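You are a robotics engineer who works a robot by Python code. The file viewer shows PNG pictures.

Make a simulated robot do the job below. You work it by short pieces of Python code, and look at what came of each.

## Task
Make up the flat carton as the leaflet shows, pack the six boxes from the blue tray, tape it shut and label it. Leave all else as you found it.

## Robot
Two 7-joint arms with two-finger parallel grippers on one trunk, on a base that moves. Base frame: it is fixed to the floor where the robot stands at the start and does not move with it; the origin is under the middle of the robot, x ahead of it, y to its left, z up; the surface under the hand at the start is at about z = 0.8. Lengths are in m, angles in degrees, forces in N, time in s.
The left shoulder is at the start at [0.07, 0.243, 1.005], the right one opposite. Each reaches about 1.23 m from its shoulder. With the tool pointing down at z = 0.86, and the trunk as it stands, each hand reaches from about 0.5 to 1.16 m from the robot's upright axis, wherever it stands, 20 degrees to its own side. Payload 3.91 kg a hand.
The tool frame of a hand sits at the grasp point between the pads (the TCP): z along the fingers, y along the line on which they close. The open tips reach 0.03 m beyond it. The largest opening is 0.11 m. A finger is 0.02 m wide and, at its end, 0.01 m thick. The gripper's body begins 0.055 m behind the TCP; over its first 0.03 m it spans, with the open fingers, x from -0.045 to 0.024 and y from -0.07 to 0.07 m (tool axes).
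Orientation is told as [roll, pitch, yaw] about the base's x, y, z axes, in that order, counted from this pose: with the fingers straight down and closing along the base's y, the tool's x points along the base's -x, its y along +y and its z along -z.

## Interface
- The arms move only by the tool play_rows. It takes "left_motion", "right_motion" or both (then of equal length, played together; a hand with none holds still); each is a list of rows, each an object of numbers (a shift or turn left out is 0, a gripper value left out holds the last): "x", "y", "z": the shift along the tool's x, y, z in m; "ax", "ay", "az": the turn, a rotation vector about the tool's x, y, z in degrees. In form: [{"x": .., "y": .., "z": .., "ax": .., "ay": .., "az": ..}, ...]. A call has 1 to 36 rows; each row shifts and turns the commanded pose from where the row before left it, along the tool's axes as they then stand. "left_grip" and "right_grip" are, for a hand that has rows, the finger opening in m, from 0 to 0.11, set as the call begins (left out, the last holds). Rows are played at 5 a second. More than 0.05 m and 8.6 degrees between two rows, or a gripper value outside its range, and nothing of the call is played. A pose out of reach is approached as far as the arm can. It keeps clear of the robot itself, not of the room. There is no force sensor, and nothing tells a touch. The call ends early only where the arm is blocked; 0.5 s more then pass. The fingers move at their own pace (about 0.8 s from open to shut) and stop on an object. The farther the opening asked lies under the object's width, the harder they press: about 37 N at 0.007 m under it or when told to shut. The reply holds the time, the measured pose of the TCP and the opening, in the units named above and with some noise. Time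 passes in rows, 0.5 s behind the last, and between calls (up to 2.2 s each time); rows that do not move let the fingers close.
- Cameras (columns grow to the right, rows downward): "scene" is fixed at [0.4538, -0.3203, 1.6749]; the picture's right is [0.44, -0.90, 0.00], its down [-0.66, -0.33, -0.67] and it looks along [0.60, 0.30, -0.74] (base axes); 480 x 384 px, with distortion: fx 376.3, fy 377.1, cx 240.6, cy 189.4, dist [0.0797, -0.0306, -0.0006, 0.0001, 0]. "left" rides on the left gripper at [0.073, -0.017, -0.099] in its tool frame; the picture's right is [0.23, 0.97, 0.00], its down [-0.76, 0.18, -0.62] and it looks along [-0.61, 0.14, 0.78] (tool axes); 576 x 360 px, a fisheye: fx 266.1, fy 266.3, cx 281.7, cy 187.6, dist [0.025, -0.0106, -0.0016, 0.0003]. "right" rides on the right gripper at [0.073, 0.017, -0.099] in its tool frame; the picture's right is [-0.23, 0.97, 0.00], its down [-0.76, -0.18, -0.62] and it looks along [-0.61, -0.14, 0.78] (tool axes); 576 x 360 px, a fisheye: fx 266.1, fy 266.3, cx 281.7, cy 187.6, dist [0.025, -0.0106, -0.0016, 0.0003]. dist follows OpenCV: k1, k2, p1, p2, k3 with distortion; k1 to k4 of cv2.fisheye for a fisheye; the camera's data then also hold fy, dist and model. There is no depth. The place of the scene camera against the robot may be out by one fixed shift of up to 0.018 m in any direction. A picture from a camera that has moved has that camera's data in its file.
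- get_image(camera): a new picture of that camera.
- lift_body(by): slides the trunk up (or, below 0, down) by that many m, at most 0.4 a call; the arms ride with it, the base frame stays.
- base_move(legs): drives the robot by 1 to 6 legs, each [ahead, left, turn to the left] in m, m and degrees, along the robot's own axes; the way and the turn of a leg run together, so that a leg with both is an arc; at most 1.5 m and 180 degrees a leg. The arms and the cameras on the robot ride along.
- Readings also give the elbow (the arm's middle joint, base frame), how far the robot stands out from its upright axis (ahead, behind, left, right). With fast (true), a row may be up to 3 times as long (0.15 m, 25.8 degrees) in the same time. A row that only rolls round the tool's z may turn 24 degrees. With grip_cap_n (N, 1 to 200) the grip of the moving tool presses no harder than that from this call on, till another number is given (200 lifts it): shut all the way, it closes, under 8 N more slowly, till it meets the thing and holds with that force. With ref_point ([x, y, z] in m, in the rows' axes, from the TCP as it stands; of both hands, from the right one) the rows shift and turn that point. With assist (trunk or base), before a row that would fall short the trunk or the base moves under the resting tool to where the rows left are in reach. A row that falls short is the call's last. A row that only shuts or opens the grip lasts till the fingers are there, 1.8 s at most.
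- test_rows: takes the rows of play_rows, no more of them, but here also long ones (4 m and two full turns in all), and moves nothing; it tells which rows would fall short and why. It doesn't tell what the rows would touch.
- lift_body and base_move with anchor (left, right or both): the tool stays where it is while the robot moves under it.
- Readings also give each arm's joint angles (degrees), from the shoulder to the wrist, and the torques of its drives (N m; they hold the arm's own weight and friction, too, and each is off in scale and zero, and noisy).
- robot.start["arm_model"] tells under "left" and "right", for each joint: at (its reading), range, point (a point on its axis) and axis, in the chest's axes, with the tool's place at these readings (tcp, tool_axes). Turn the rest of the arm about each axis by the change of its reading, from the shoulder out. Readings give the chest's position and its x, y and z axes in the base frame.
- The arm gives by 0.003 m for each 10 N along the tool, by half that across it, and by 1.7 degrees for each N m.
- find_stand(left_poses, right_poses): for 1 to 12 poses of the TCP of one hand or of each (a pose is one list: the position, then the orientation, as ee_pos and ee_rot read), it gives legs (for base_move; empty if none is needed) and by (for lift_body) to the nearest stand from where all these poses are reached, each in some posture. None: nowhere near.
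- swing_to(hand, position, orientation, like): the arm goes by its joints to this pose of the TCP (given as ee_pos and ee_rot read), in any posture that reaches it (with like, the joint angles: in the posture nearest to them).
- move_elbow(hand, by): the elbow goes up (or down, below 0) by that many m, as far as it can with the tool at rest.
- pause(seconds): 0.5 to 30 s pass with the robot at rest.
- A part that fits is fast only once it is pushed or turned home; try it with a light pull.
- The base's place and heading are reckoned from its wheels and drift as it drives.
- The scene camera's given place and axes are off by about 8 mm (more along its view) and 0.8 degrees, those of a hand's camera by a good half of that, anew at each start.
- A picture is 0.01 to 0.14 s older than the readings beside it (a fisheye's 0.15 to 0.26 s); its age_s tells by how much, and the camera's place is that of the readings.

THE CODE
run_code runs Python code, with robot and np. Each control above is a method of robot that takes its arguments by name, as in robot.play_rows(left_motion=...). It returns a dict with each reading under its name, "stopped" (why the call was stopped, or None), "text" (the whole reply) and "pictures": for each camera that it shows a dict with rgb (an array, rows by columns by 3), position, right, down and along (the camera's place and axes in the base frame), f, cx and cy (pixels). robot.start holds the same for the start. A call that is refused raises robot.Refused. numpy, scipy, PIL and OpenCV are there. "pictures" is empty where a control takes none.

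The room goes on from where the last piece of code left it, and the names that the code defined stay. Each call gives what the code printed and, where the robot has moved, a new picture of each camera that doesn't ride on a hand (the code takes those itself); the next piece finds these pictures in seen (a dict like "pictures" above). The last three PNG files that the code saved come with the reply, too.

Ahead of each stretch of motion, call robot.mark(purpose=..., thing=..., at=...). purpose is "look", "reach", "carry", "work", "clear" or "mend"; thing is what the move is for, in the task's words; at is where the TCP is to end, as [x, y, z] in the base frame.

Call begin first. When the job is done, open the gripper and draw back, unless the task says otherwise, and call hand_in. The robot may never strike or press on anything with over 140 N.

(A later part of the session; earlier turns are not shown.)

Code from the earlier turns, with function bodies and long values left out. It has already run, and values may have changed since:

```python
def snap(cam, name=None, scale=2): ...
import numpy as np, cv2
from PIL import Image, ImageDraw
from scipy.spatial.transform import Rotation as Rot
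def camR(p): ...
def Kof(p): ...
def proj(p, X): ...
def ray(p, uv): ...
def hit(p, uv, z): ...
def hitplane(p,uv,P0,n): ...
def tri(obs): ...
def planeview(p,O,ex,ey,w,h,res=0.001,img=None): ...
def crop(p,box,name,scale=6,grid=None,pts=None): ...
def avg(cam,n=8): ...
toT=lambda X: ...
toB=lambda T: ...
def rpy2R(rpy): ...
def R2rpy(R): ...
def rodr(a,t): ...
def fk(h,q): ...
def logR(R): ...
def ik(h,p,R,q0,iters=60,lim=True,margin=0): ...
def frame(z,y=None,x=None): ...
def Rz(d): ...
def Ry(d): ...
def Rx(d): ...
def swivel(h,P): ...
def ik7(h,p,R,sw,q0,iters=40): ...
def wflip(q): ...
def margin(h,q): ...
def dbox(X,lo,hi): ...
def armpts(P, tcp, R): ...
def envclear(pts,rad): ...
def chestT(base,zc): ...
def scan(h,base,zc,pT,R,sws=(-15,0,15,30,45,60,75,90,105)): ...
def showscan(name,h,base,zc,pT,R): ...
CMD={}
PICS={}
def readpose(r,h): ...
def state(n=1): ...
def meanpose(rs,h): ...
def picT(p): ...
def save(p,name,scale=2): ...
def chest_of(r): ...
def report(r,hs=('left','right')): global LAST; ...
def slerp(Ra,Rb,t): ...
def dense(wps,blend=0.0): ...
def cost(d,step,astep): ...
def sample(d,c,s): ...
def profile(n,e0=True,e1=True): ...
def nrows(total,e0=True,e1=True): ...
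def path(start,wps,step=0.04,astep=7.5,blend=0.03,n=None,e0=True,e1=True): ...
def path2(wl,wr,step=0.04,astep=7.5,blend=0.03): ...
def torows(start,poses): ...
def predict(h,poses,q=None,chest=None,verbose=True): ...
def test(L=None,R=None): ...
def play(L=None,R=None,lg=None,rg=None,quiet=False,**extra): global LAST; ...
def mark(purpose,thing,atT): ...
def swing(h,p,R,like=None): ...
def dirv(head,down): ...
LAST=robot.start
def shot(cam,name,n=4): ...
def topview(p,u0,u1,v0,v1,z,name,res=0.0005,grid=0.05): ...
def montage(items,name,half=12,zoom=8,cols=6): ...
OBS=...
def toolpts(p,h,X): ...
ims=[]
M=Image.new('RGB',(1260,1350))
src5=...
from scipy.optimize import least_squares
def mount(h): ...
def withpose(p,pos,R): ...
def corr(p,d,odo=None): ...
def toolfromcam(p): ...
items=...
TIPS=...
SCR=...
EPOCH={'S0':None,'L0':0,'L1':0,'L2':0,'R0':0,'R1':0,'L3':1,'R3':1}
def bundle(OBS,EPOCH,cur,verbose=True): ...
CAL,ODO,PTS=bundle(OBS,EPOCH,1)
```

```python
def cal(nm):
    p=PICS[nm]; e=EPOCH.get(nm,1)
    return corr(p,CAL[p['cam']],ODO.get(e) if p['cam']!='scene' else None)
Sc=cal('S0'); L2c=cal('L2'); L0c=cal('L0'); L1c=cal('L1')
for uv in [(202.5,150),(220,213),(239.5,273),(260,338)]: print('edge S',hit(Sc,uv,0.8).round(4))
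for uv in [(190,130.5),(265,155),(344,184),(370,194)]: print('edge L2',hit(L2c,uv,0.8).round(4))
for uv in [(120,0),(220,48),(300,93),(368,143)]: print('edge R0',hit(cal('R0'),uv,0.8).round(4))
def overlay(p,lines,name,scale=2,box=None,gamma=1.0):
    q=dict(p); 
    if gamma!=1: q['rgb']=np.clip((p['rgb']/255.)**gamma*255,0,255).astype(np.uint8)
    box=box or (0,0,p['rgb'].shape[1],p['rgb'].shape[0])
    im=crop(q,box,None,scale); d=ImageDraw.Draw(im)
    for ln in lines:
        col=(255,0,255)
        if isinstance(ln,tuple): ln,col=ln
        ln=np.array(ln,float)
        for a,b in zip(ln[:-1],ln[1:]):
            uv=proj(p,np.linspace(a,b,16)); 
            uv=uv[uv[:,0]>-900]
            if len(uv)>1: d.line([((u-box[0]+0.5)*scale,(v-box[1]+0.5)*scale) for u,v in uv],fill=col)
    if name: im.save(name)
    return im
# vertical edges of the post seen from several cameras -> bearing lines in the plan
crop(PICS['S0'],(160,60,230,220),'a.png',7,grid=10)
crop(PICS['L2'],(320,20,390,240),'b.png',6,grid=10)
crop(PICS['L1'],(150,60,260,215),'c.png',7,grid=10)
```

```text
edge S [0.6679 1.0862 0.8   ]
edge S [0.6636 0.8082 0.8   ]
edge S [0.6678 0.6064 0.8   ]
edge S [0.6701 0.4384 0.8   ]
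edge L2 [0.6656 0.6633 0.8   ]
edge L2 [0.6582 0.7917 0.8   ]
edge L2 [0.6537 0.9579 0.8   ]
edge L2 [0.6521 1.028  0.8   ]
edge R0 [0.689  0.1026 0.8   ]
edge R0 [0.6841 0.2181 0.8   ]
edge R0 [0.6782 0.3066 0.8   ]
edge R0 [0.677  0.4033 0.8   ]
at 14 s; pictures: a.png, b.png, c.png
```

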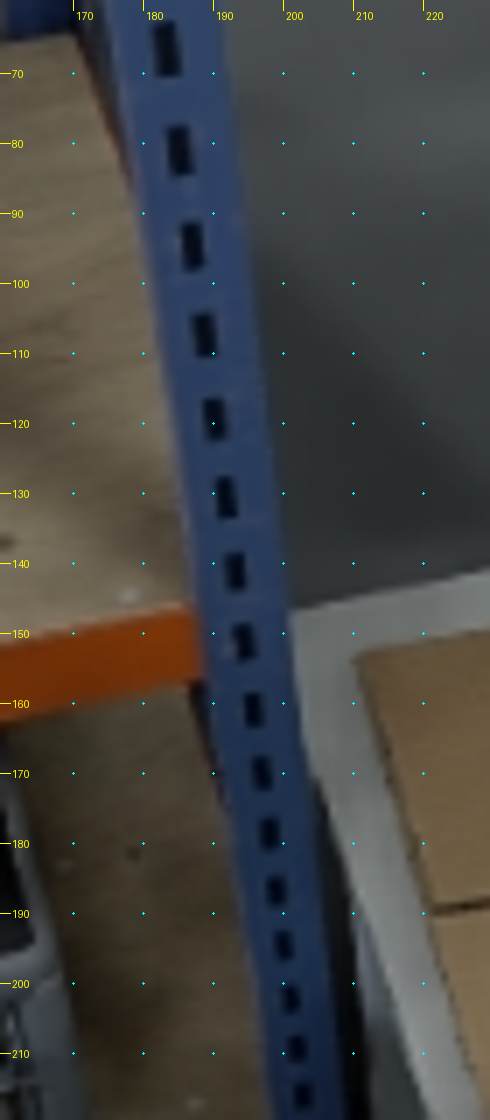

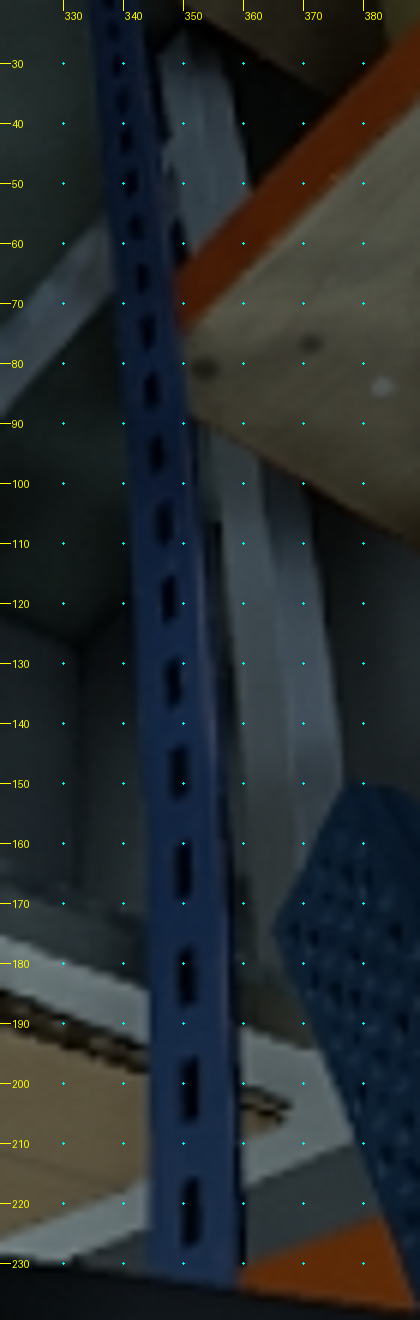

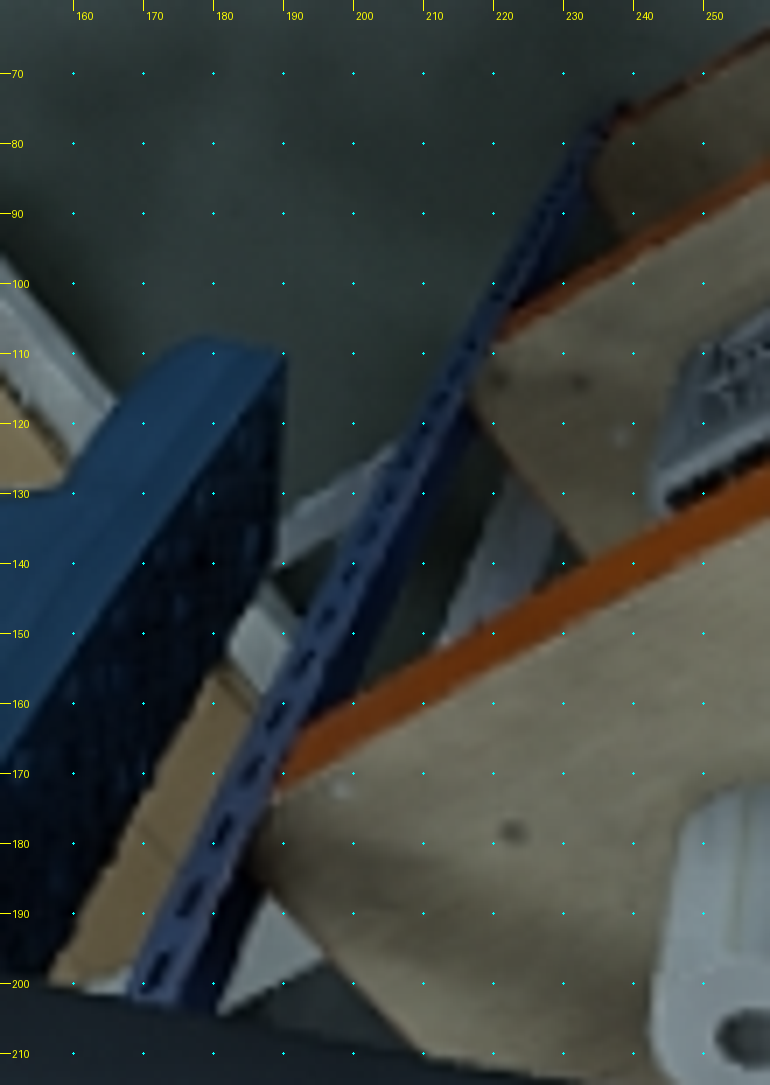

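```python
def plan_tri(obs):
    A=np.zeros((2,2));b=np.zeros(2)
    for p,uv in obs:
        r=ray(p,uv)[:2]; r/=np.linalg.norm(r); M=np.eye(2)-np.outer(r,r); A+=M; b+=M@p['position'][:2]
    return np.linalg.solve(A,b)
print('post corner',plan_tri([(Sc,(201,150)),(Sc,(191.3,65)),(L2c,(344.3,200)),(L2c,(342,120)),(L1c,(168,200)),(L1c,(190,152))]))
print('slots',plan_tri([(Sc,(194.5,151)),(L2c,(351,201)),(L1c,(176.5,188))]))
print(plan_tri([(Sc,(201,150)),(L2c,(344.3,200))]),plan_tri([(Sc,(201,150)),(L1c,(190,152))]))
topview(Sc,0.58,1.12,0.33,1.15,0.80,'a.png',0.0007)
topview(L2c,0.58,1.12,0.2,1.15,0.80,'b.png',0.0008)
topview(cal('R1'),0.58,1.12,0.0,0.8,0.80,'c.png',0.0007)
```

```text
post corner [0.64735119 0.95298434]
slots [0.62807539 0.95214382]
[0.64686332 0.95218793] [0.6466515  0.95041193]
at 14 s; pictures: a.png, b.png, c.png
```

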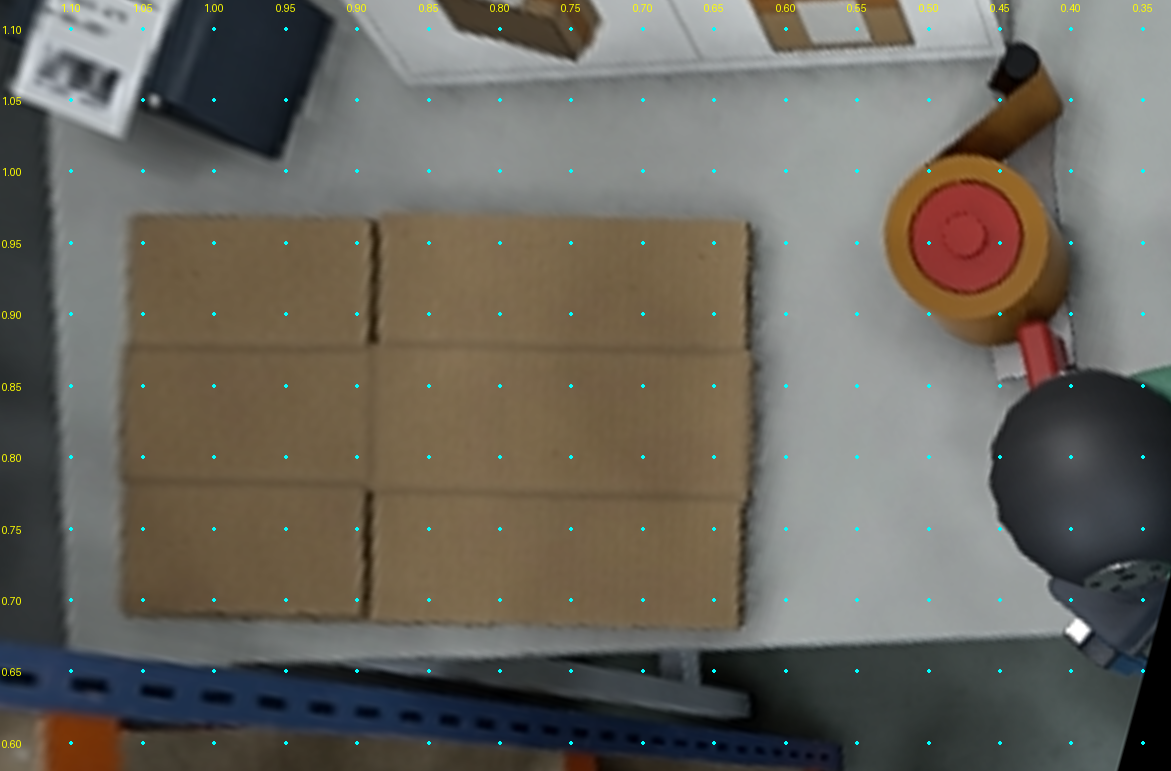

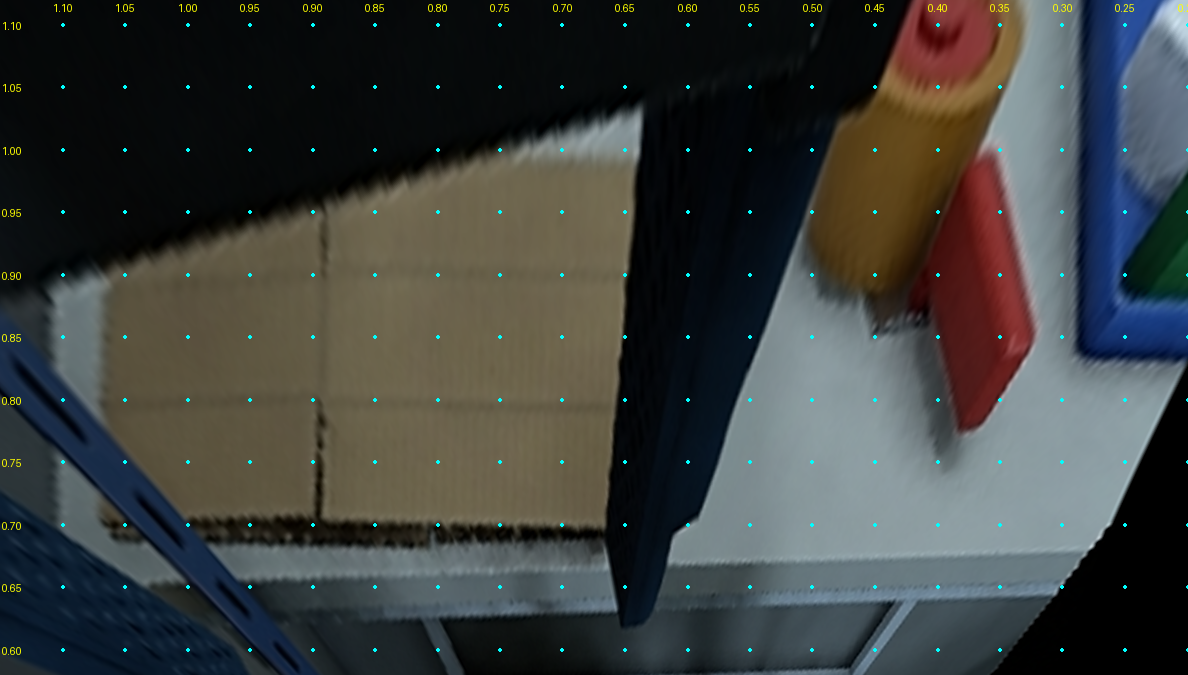

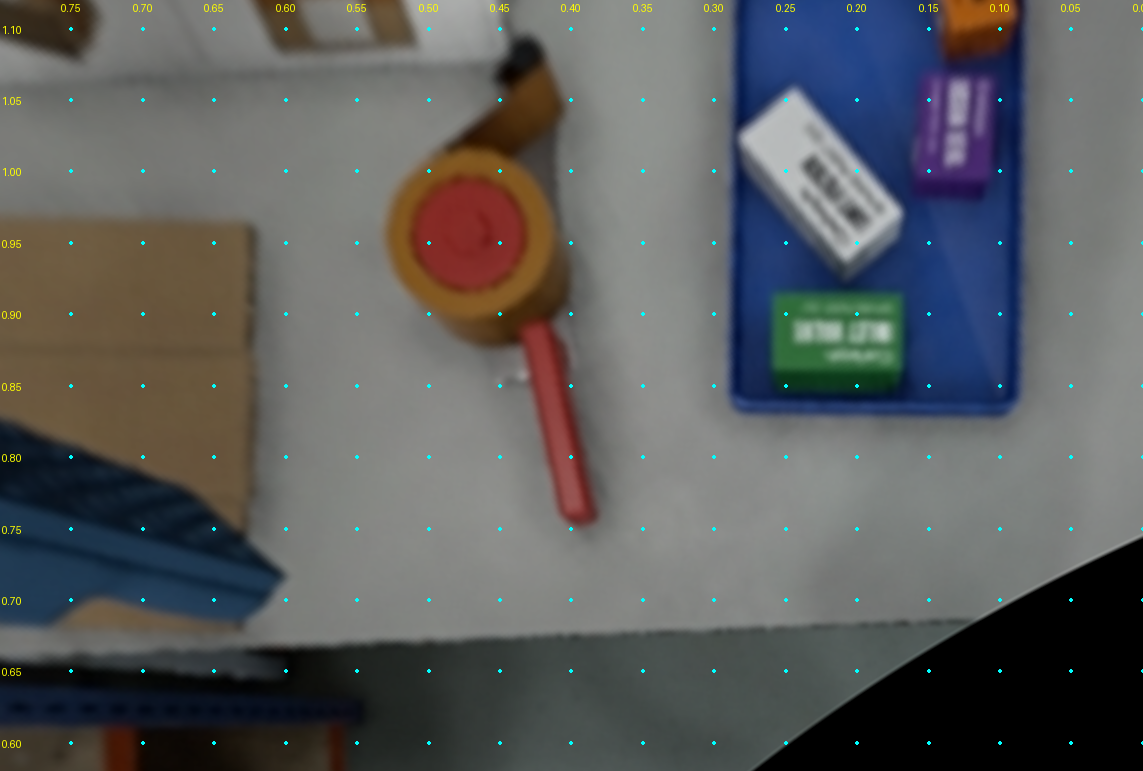

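```python
CMD['left']=toolfromcam(PICS['L3']); print(CMD['left'][0], readpose(LAST,'left')[0])
CMD['left']=readpose(LAST,'left')
RLp=frame(dirv(0,78),y=[0,1,0])
L=path(CMD['left'],[((0.832,0.855,0.90),RLp),((0.836,0.86,0.858),RLp)],step=0.035)
test(L=L)
mark('reach','flat carton',(0.836,0.86,0.836))
play(L=L)
shot('left','L4'); save(PICS['L4'],'l.png'); print(toolfromcam(PICS['L4'])[0])
```

```text
[0.7694833  0.76374194 0.98032782] [0.7698068 0.7657004 0.9823   ]
predict left n 7 ikerr 0.0001 margin 16 (j6) {'shelf': np.float64(0.07), 'table': np.float64(0.156), 'wall': np.float64(0.23)} q_end [ 35.  14. -21.  76.  27. -93. -15.] sw 25
every row is in reach
t 16.0 stopped: None
  left p [0.8354 0.8602 0.8554] z [ 0.21 -0.   -0.98] w 0.1099  err [-0.6  0.2 -2.6] mm [-0.2  0.1 -0. ] deg
     q [ 34.1  14.2 -21.3  77.9  27.3 -93.6 -14.4] sw 25 elbow [0.32 0.72 0.95] tau [38.87, 6.64, 9.65, 16.52, -0.22, 0.37, -0.28]
[0.83636202 0.85937991 0.85573866]
at 16 s; pictures: scene, l.png
```

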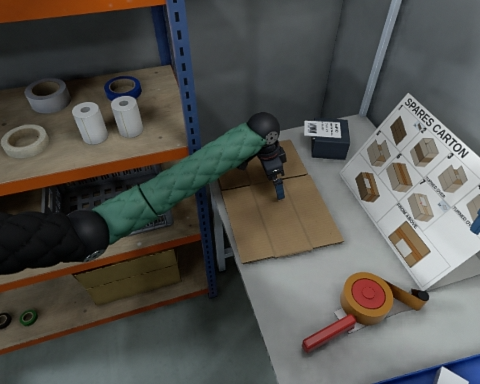

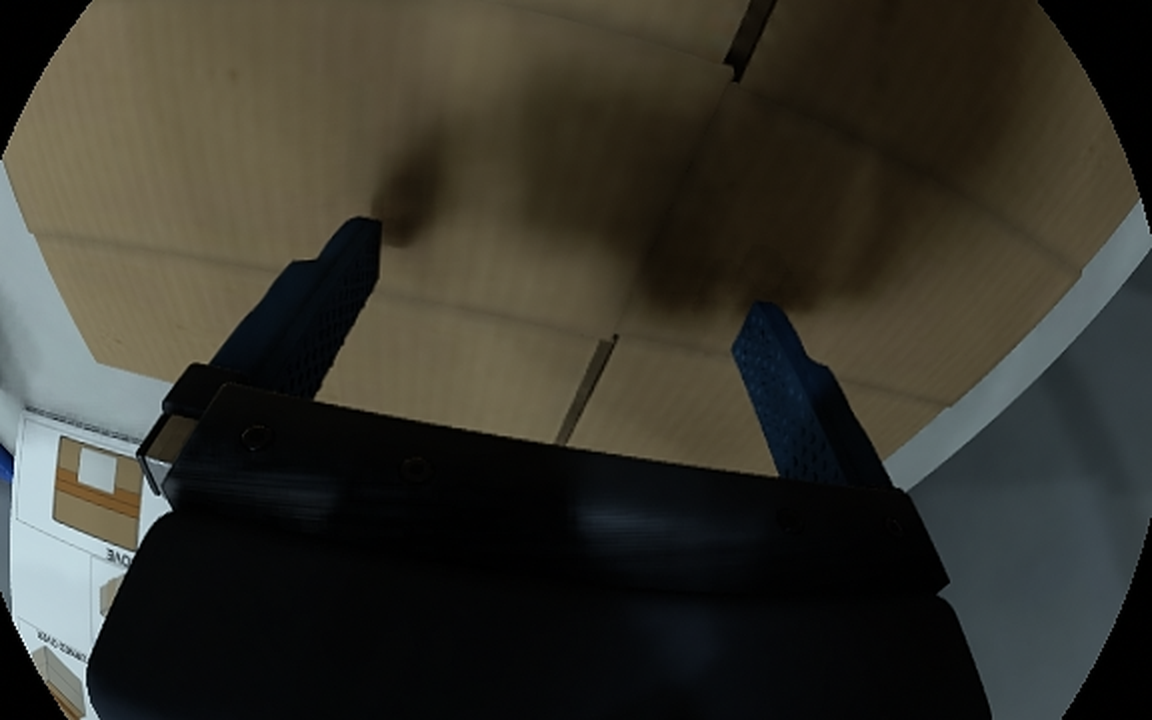

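```python
CMD['left']=(CMD['left'][0]+np.array([0,-0.0005,-0.0022]),CMD['left'][1])
L4=cal('L4'); L3c=cal('L3')
items=[('L3',L3c,uv) for uv in [(411.5,51.5),(412.3,57),(369,112.8),(465.5,146),(508.5,110),(158,67.5)]]+[('L4',L4,uv) for uv in [(362,32),(366.5,41),(308.5,166.5),(475,203.5),(540.5,135),(17,117.5)]]
montage(items,'a.png')
for a,b in zip(items[:6],items[6:]):
    X,r=tri([(a[1],a[2]),(b[1],b[2])]); print(X.round(4),np.round(r,4))
```

```text
[0.7759 0.884  0.802 ] [0.0004 0.0004]
[0.7791 0.8863 0.8064] [0.0001 0.0001]
[0.8803 0.8858 0.8021] [0.0003 0.0003]
[0.8768 1.0627 0.8037] [0.0009 0.0009]
[0.7816 1.065  0.8019] [0.0003 0.0003]
[0.8775 0.6164 0.8047] [0.0005 0.0005]
at 16 s; pictures: a.png
```

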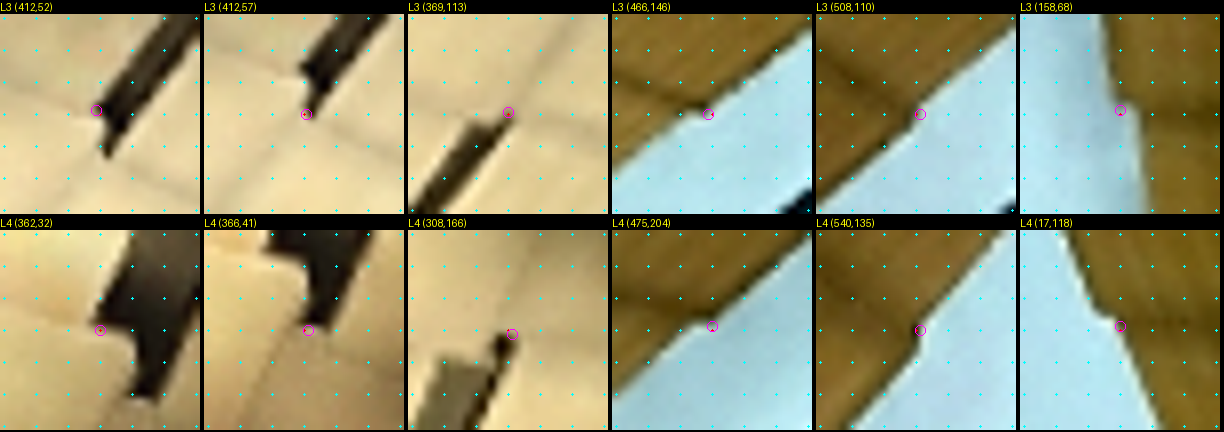

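```python
OBS['L4']=dict(f1=(360.8,31.5),f2=(367.2,41.2),f3=(307.6,166.6),f4=(474.8,203.6),f5=(540.4,134.6),f6=(16.5,117.2),sFi=(366.3,35.5),sBi=(303.8,169.5),cBR=(47.5,180.5),lfBR=(11.5,205.5))
OBS['L3'].update(f1=(411.7,51.4),f2=(412.7,57.4),f3=(369,112.7),f4=(465.6,146),f5=(508.4,109.2),f6=(158.2,67))
EPOCH['L4']=1
montage([(k,PICS['L4'],uv) for k,uv in OBS['L4'].items()],'a.png')
CAL,ODO,PTS=bundle(OBS,EPOCH,1)
```

```text
scene [ 4.8 -0.5 22.2] [-0.39 -0.39  0.08]
left [-1.8  2.7 -2. ] [-0.32  0.1  -0.08]
right [ 3.3 -7.7 -0. ] [-0.78  0.55  0.22]
g [ 0.0095  0.0302  0.0228 -0.0624  0.045   0.0247] odo {0: array([0.00165848, 0.00110681, 0.01079777])}
S0 cFL:1.0 cBL:0.3 cBR:0.2 cFR:0.1 sFo:0.3 sFi:0.3 sBi:0.3 sBo:0.3 nR1:0.1 lfBL:0.1 lfBR:0.2 lfTL:0.1 hub:0.1 rol:0.1 lb1:0.0 lb2:0.1 lb3:0.1 lb4:0.2 r1:0.1 r2:0.0
L0 cFR:0.3 sBo:0.2 sBi:0.2 nR1:0.1 lfBL:0.5
L1 cFR:0.5 cBR:0.2 lfBR:0.4 lfTL:0.2 hub:1.1 rol:0.4 r1:0.1 r2:0.0
L2 cFL:0.3 sFo:0.1 sFi:0.2 hub:0.4
L3 cFL:0.3 cBL:0.1 sFi:0.4 sBi:0.3 sBo:0.2 lfBL:0.3 lfBR:0.5 hub:0.2 rol:0.2 f1:0.8 f2:0.6 f3:0.1 f4:0.5 f5:0.0 f6:0.2
R1 cBR:0.7 sBo:0.3 sBi:0.9 lfBR:0.7 hub:0.6 rol:0.6
R3 cFR:0.1 cBR:0.1 cBL:0.3 sBo:0.7 sBi:0.1 lfBR:1.2 hub:0.5 rol:0.3 lb1:0.0 lb2:0.1 lb3:0.1 lb4:0.2
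L4 f1:0.2 f2:0.2 f3:0.1 f4:0.3 f5:0.0 f6:0.1 sFi:0.1 sBi:0.2 cBR:0.0 lfBR:0.5
left [0.1 0.2 0.2 0.4 0.2 0.  0.2 0.1]
right [0.2 0.2 0.1 0.1 0.4 0.1 0.1 0.3]
cBL [0.9693 1.0583 0.8034] [3.1 3.7 3.3]
cBR [0.9597 0.6222 0.8111] [1.6 1.2 1.7]
cFL [0.6916 1.0575 0.807 ] [1.6 2.9 2.5]
cFR [0.6795 0.6292 0.8088] [1.6 1.5 2.1]
f1 [0.7742 0.8809 0.8078] [1.3 1.3 2.8]
f2 [0.7771 0.8843 0.8123] [1.3 1.4 2.9]
f3 [0.8766 0.8835 0.8062] [3.2 1.6 3.5]
f4 [0.8811 1.0684 0.8   ] [ 8.6 13.7  9. ]
f5 [0.7806 1.0613 0.8037] [1.9 5.9 4.1]
f6 [0.874  0.6197 0.8078] [1.8 1.7 2.1]
hub [0.931  0.454  0.8539] [1.7 1.3 1.8]
lb1 [1.0131 1.0626 0.8693] [ 4.4 10.5  8.2]
lb2 [1.1166 1.0121 0.8802] [ 6.1 11.   8.9]
lb3 [1.0903 0.943  0.8746] [5.4 9.5 8.5]
lb4 [0.9863 0.9932 0.8682] [3.9 9.1 7.7]
lfBL [1.0609 0.8631 0.8012] [3.3 1.9 2.8]
lfBR [1.0821 0.4464 0.8037] [2.1 1.5 2.1]
lfTL [1.2107 0.8714 1.0621] [3.7 3.  3.2]
nR1 [0.7636 0.6246 0.8109] [2.1 1.5 2.3]
r1 [0.3639 1.0628 1.0398] [2.1 4.  4.5]
r2 [0.4638 1.0666 1.0398] [2.2 3.6 3.8]
rol [1.0465 0.4183 0.8521] [1.9 1.3 2.1]
sBi [0.8759 0.8805 0.8106] [1.9 1.2 2.1]
sBo [0.9629 0.8821 0.8071] [2.4 1.7 2.4]
sFi [0.7745 0.883  0.8116] [1.2 1.1 2.1]
sFo [0.6859 0.8837 0.8134] [2.4 2.3 2.6]
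at 16 s; pictures: a.png
```

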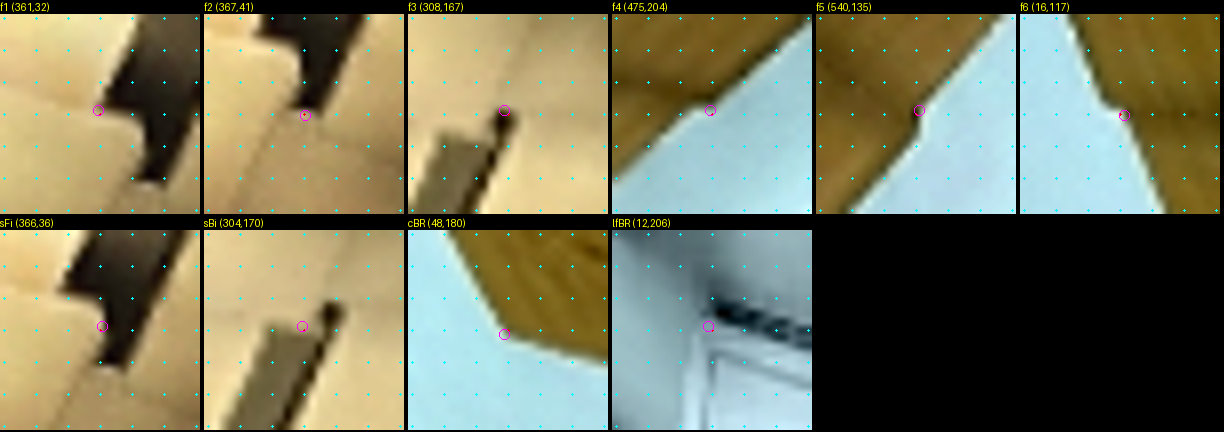

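```python
def pose_est(h,n=0):
    p=shot(h,'_tmp',1); a,R=toolfromcam(p); b,R2=readpose(LAST,h)
    print(h,'cam-derived err',((a-CMD[h][0])*1000).round(1),'reading err',((b-CMD[h][0])*1000).round(1))
    return (a+b)/2,R
mark('work','flat carton',(0.836,0.86,0.835))
L=path(CMD['left'],[((0.836,0.86,0.835),RLp)],step=0.007)
play(L=L); pose_est('left')
shot('left','L5'); save(PICS['L5'],'l.png')
```

```text
t 16.9 stopped: None
  left p [0.8362 0.8602 0.8446] z [ 0.21 -0.01 -0.98] w 0.1098  err [0.2 0.2 9.6] mm [-0.5 -0.1 -0.1] deg
     q [ 34.   14.  -21.3  76.3  27.5 -92.2 -15. ] sw 25 elbow [0.32 0.72 0.95] tau [26.88, 6.07, 6.21, 8.13, -0.7, 0.46, -0.34]
left cam-derived err [-0.7  0.4  7.9] reading err [0.2 0.2 9.6]
at 17 s; pictures: scene, l.png
```

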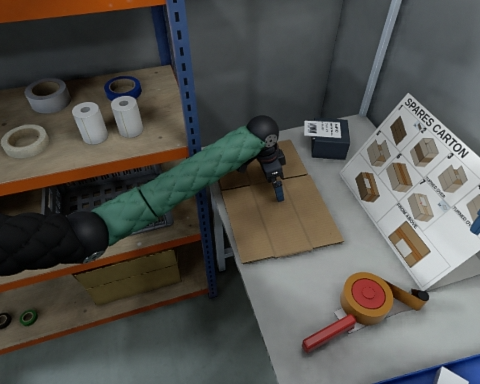

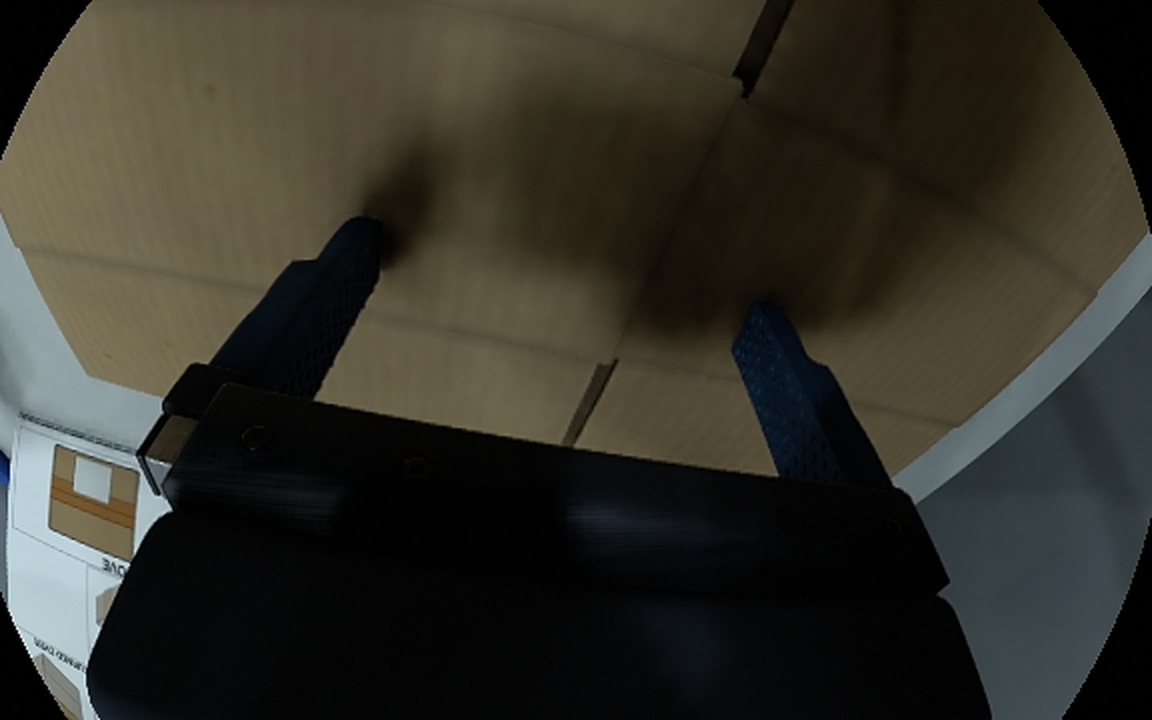

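```python
c0=np.array([0.823,0.841]); corners=np.array([[0.679,0.624],[0.960,0.619],[0.972,1.060],[0.686,1.062]])-c0
def clr(d,th):
    Q=Rz(th)[:2,:2]; C=corners@Q.T+c0+d
    pts=np.concatenate([np.linspace(C[i],C[(i+1)%4],120) for i in range(4)])
    a=np.linalg.norm(pts-[0.931,0.454],axis=1).min()-0.054
    b=dbox(pts,[0.3,0.952],[0.647,1.2]).min()
    hd=np.linspace([0.755,0.40],[0.88,0.425],20); c=min(np.linalg.norm(pts-h_,axis=1).min() for h_ in hd)-0.012
    return a,b,c
for th in (0,-4,-8,-12):
    # best bottleneck: crossing where the left edge just clears the post
    best=[]
    for dv in np.arange(-0.06,-0.16,-0.01):
        cs=[(min(clr(np.array([du,dv]),th)),du) for du in np.arange(0,-0.11,-0.005)]
        m=max(cs); best.append('%.2f:%d@%.3f'%(dv,m[0]*1000,m[1]))
    print(th,best)
print(clr(np.array([-0.09,-0.13]),2),clr(np.array([-0.09,-0.135]),0))
```

```text
0 ['-0.06:38@0.000', '-0.07:38@0.000', '-0.08:31@0.000', '-0.09:21@0.000', '-0.10:11@0.000', '-0.11:1@0.000', '-0.12:9@-0.075', '-0.13:19@-0.095', '-0.14:26@-0.105', '-0.15:23@-0.105']
-4 ['-0.06:42@0.000', '-0.07:32@0.000', '-0.08:22@-0.025', '-0.09:15@-0.035', '-0.10:8@-0.045', '-0.11:4@-0.050', '-0.12:0@-0.055', '-0.13:10@-0.075', '-0.14:20@-0.090', '-0.15:30@-0.105']
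-8 ['-0.06:37@-0.020', '-0.07:30@-0.030', '-0.08:24@-0.035', '-0.09:20@-0.045', '-0.10:16@-0.050', '-0.11:13@-0.055', '-0.12:10@-0.055', '-0.13:11@-0.060', '-0.14:14@-0.065', '-0.15:23@-0.095']
-12 ['-0.06:40@-0.030', '-0.07:36@-0.035', '-0.08:31@-0.040', '-0.09:28@-0.045', '-0.10:27@-0.050', '-0.11:26@-0.055', '-0.12:24@-0.060', '-0.13:26@-0.060', '-0.14:23@-0.065', '-0.15:17@-0.080']
(np.float64(0.012618530213083352), np.float64(0.023282993597146716), np.float64(0.05695603889397917)) (np.float64(0.013977937597429387), np.float64(0.02499999999999991), np.float64(0.047841457201508716))
at 17 s; pictures: none, as the robot has not moved
```

```python
pT0=np.array([0.836,0.86,0.8402])
def dragpose(du,dv,th):
    c=np.r_[c0,0]; return (Rz(th)@(pT0-c)+c+np.array([du,dv,0]), Rz(th)@RLp)
L=[dragpose(0,0,0)]+path(dragpose(0,0,0),[dragpose(-0.03,-0.06,-7),dragpose(-0.045,-0.095,-11)],step=0.014,astep=3)
test(L=L)
mark('carry','flat carton',dragpose(-0.095,-0.137,1)[0])
play(L=L); pose_est('left')
shot('left','L6'); shot('scene','S6'); save(PICS['L6'],'l.png')
topview(cal('S6'),0.55,1.12,0.33,1.15,0.81,'a.png',0.0007)
```

```text
predict left n 11 ikerr 0.0001 margin 20 (j6) {'shelf': np.float64(0.071), 'table': np.float64(0.145), 'wall': np.float64(0.23)} q_end [ 27.  15. -25.  88.  29. -95. -18.] sw 26
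every row is in reach
t 19.6 stopped: None
  left p [0.7955 0.7642 0.8453] z [ 0.21 -0.05 -0.98] w 0.1096  err [1.1 2.  5.1] mm [-0.5 -0.2  0.3] deg
     q [ 27.2  15.  -24.8  89.7  29.2 -96.2 -17.3] sw 26 elbow [0.27 0.69 0.91] tau [27.73, 4.28, 7.49, 13.99, 0.13, -0.35, -0.28]
left cam-derived err [2.7 2.5 3.8] reading err [1.1 2.  5.1]
at 20 s; pictures: scene, l.png, a.png
```

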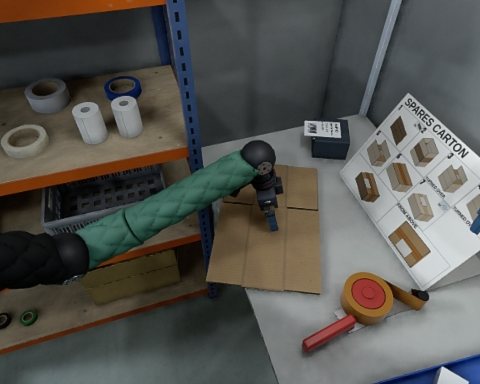

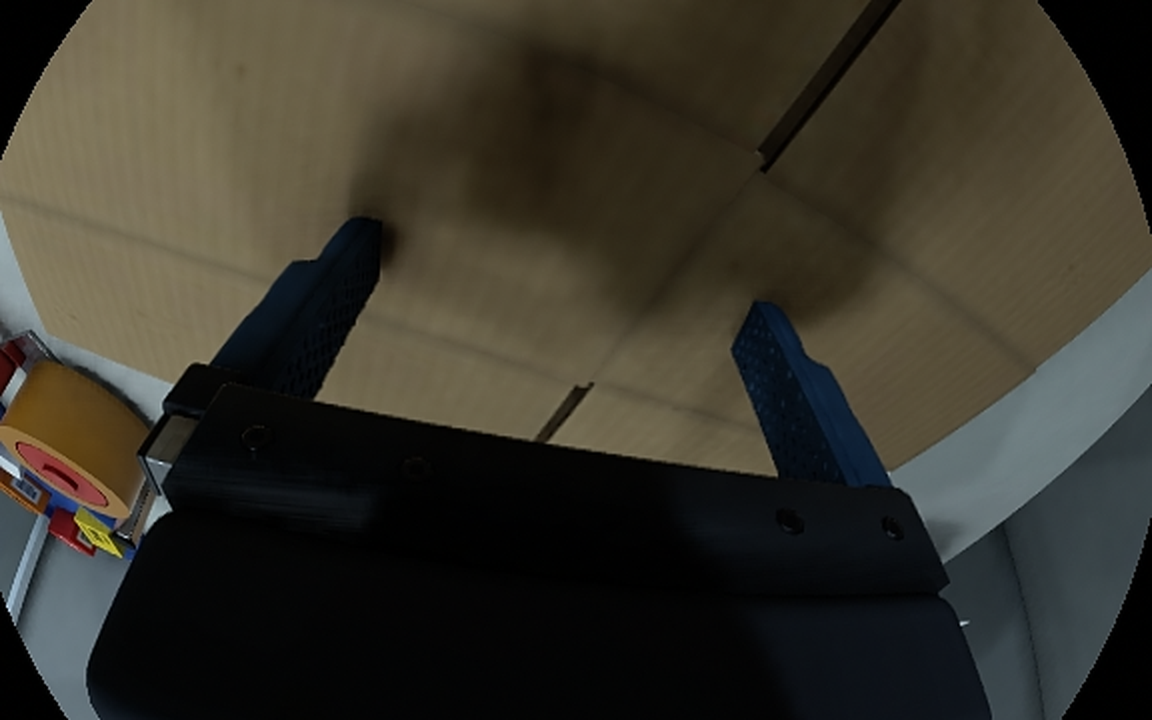

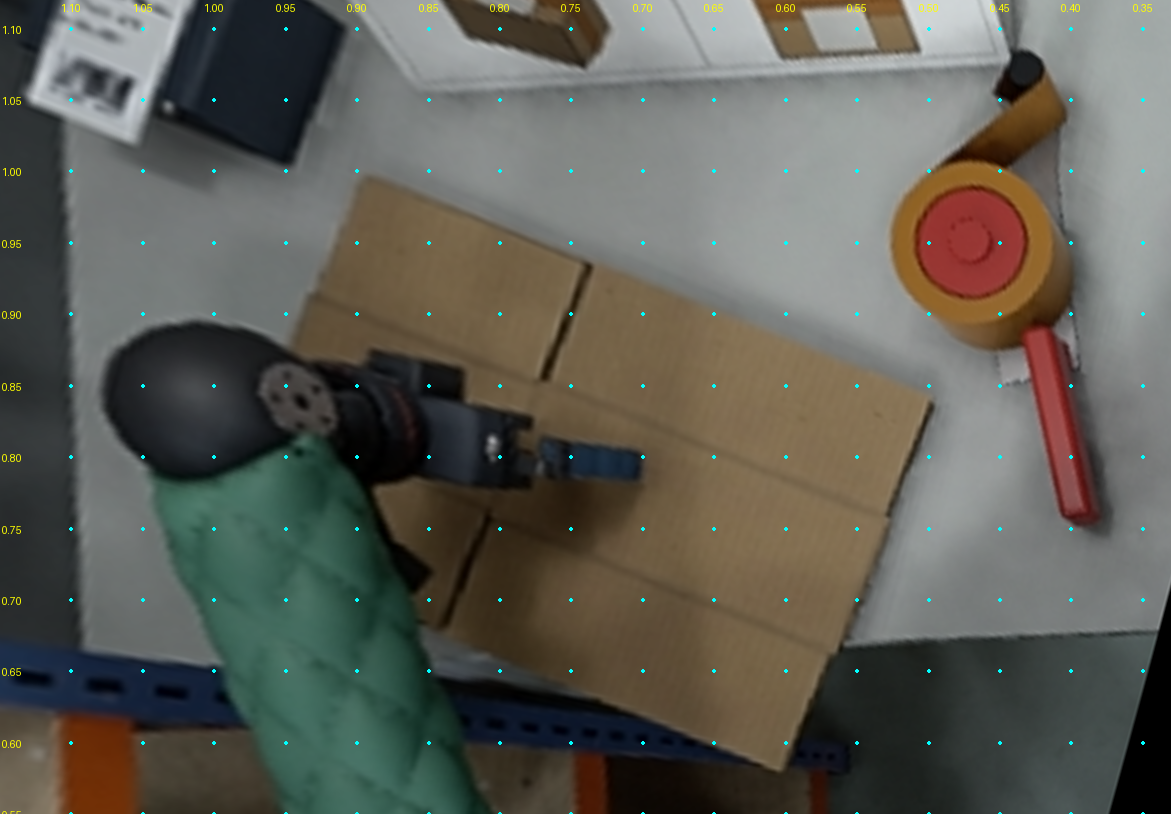

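```python
cN=np.array([0.79,0.7485,0]); pN,RN=CMD['left']; pN=pN+np.array([0,0,-0.0012]); RN=Rx(-1.3)@RN
def drag2(cu,cv,th): return (Rz(th+20.6)@(pN-cN)+np.array([cu,cv,0]), Rz(th+20.6)@RN)
W=[(0.79,0.7485,-20.6),(0.768,0.712,-12),(0.745,0.70,-5),(0.728,0.702,1.5)]
for a,b in zip(W[:-1],W[1:]):
    print([int(min(clr(np.array(x[:2])-c0,x[2]))*1000) for x in np.linspace(a,b,5)])
L=[drag2(*W[0])]+path(drag2(*W[0]),[drag2(*w) for w in W[1:3]],step=0.012,astep=2.5,blend=0.01)
play(L=L); pose_est('left')
shot('scene','S7'); topview(cal('S7'),0.55,1.12,0.33,1.15,0.81,'a.png',0.0007)
```

```text
[44, 38, 32, 26, 21]
[21, 19, 9, 13, 16]
[16, 14, 13, 13, 13]
t 21.7 stopped: None
  left p [0.7471 0.7169 0.8442] z [ 0.22  0.   -0.98] w 0.11  err [1.5 2.5 5.2] mm [ 0.5 -0.3 -0.4] deg
     q [ 19.6  13.2 -22.5  99.7  21.9 -99.3  -2. ] sw 22 elbow [0.23 0.65 0.88] tau [18.34, 4.95, 5.99, 11.04, 0.74, -1.04, -0.13]
left cam-derived err [1.9 2.3 4.4] reading err [1.5 2.5 5.2]
at 22 s; pictures: scene, a.png
```

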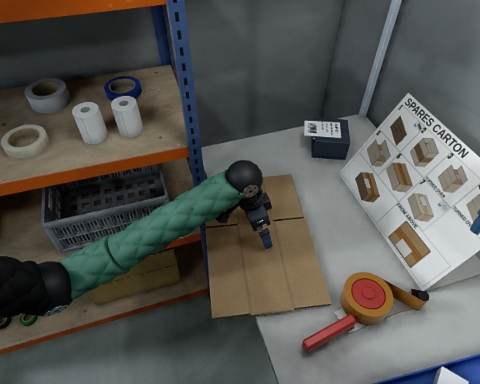

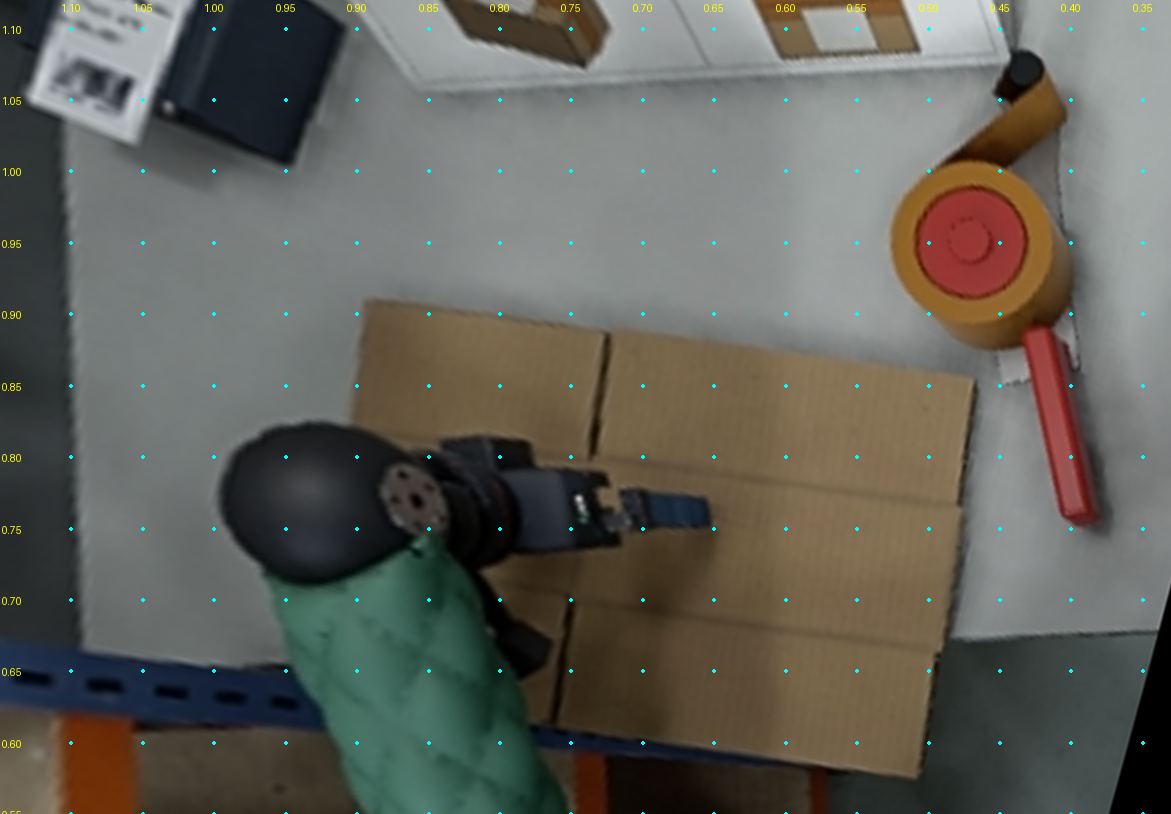

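```python
L=path(CMD['left'],[drag2(0.728,0.704,3.0)],step=0.008,astep=2.2)
play(L=L); pose_est('left')
shot('scene','S8'); shot('left','L8'); topview(cal('S8'),0.55,1.12,0.33,1.15,0.812,'a.png',0.0007); save(PICS['L8'],'l.png')
c,C=chest_of(LAST); base=(c[0],c[1],np.degrees(np.arctan2(C[1,0],C[0,0]))); zc=c[2]; print(base,zc)
```

```text
t 23.3 stopped: None
  left p [0.7279 0.7187 0.844 ] z [ 0.22  0.03 -0.98] w 0.1098  err [1.4 0.4 5. ] mm [ 0.7 -0.2 -0.6] deg
     q [  17.4   12.9  -20.8  102.2   19.1 -100.2    4.2] sw 20 elbow [0.21 0.64 0.87] tau [18.41, 5.69, 6.54, 10.57, 0.14, -1.16, 0.05]
left cam-derived err [1.5 0.2 5.3] reading err [1.4 0.4 5. ]
(np.float64(0.19112159795075734), np.float64(0.20098103093762126), np.float64(32.64738070956119)) 1.3637
at 23 s; pictures: scene, a.png, l.png
```

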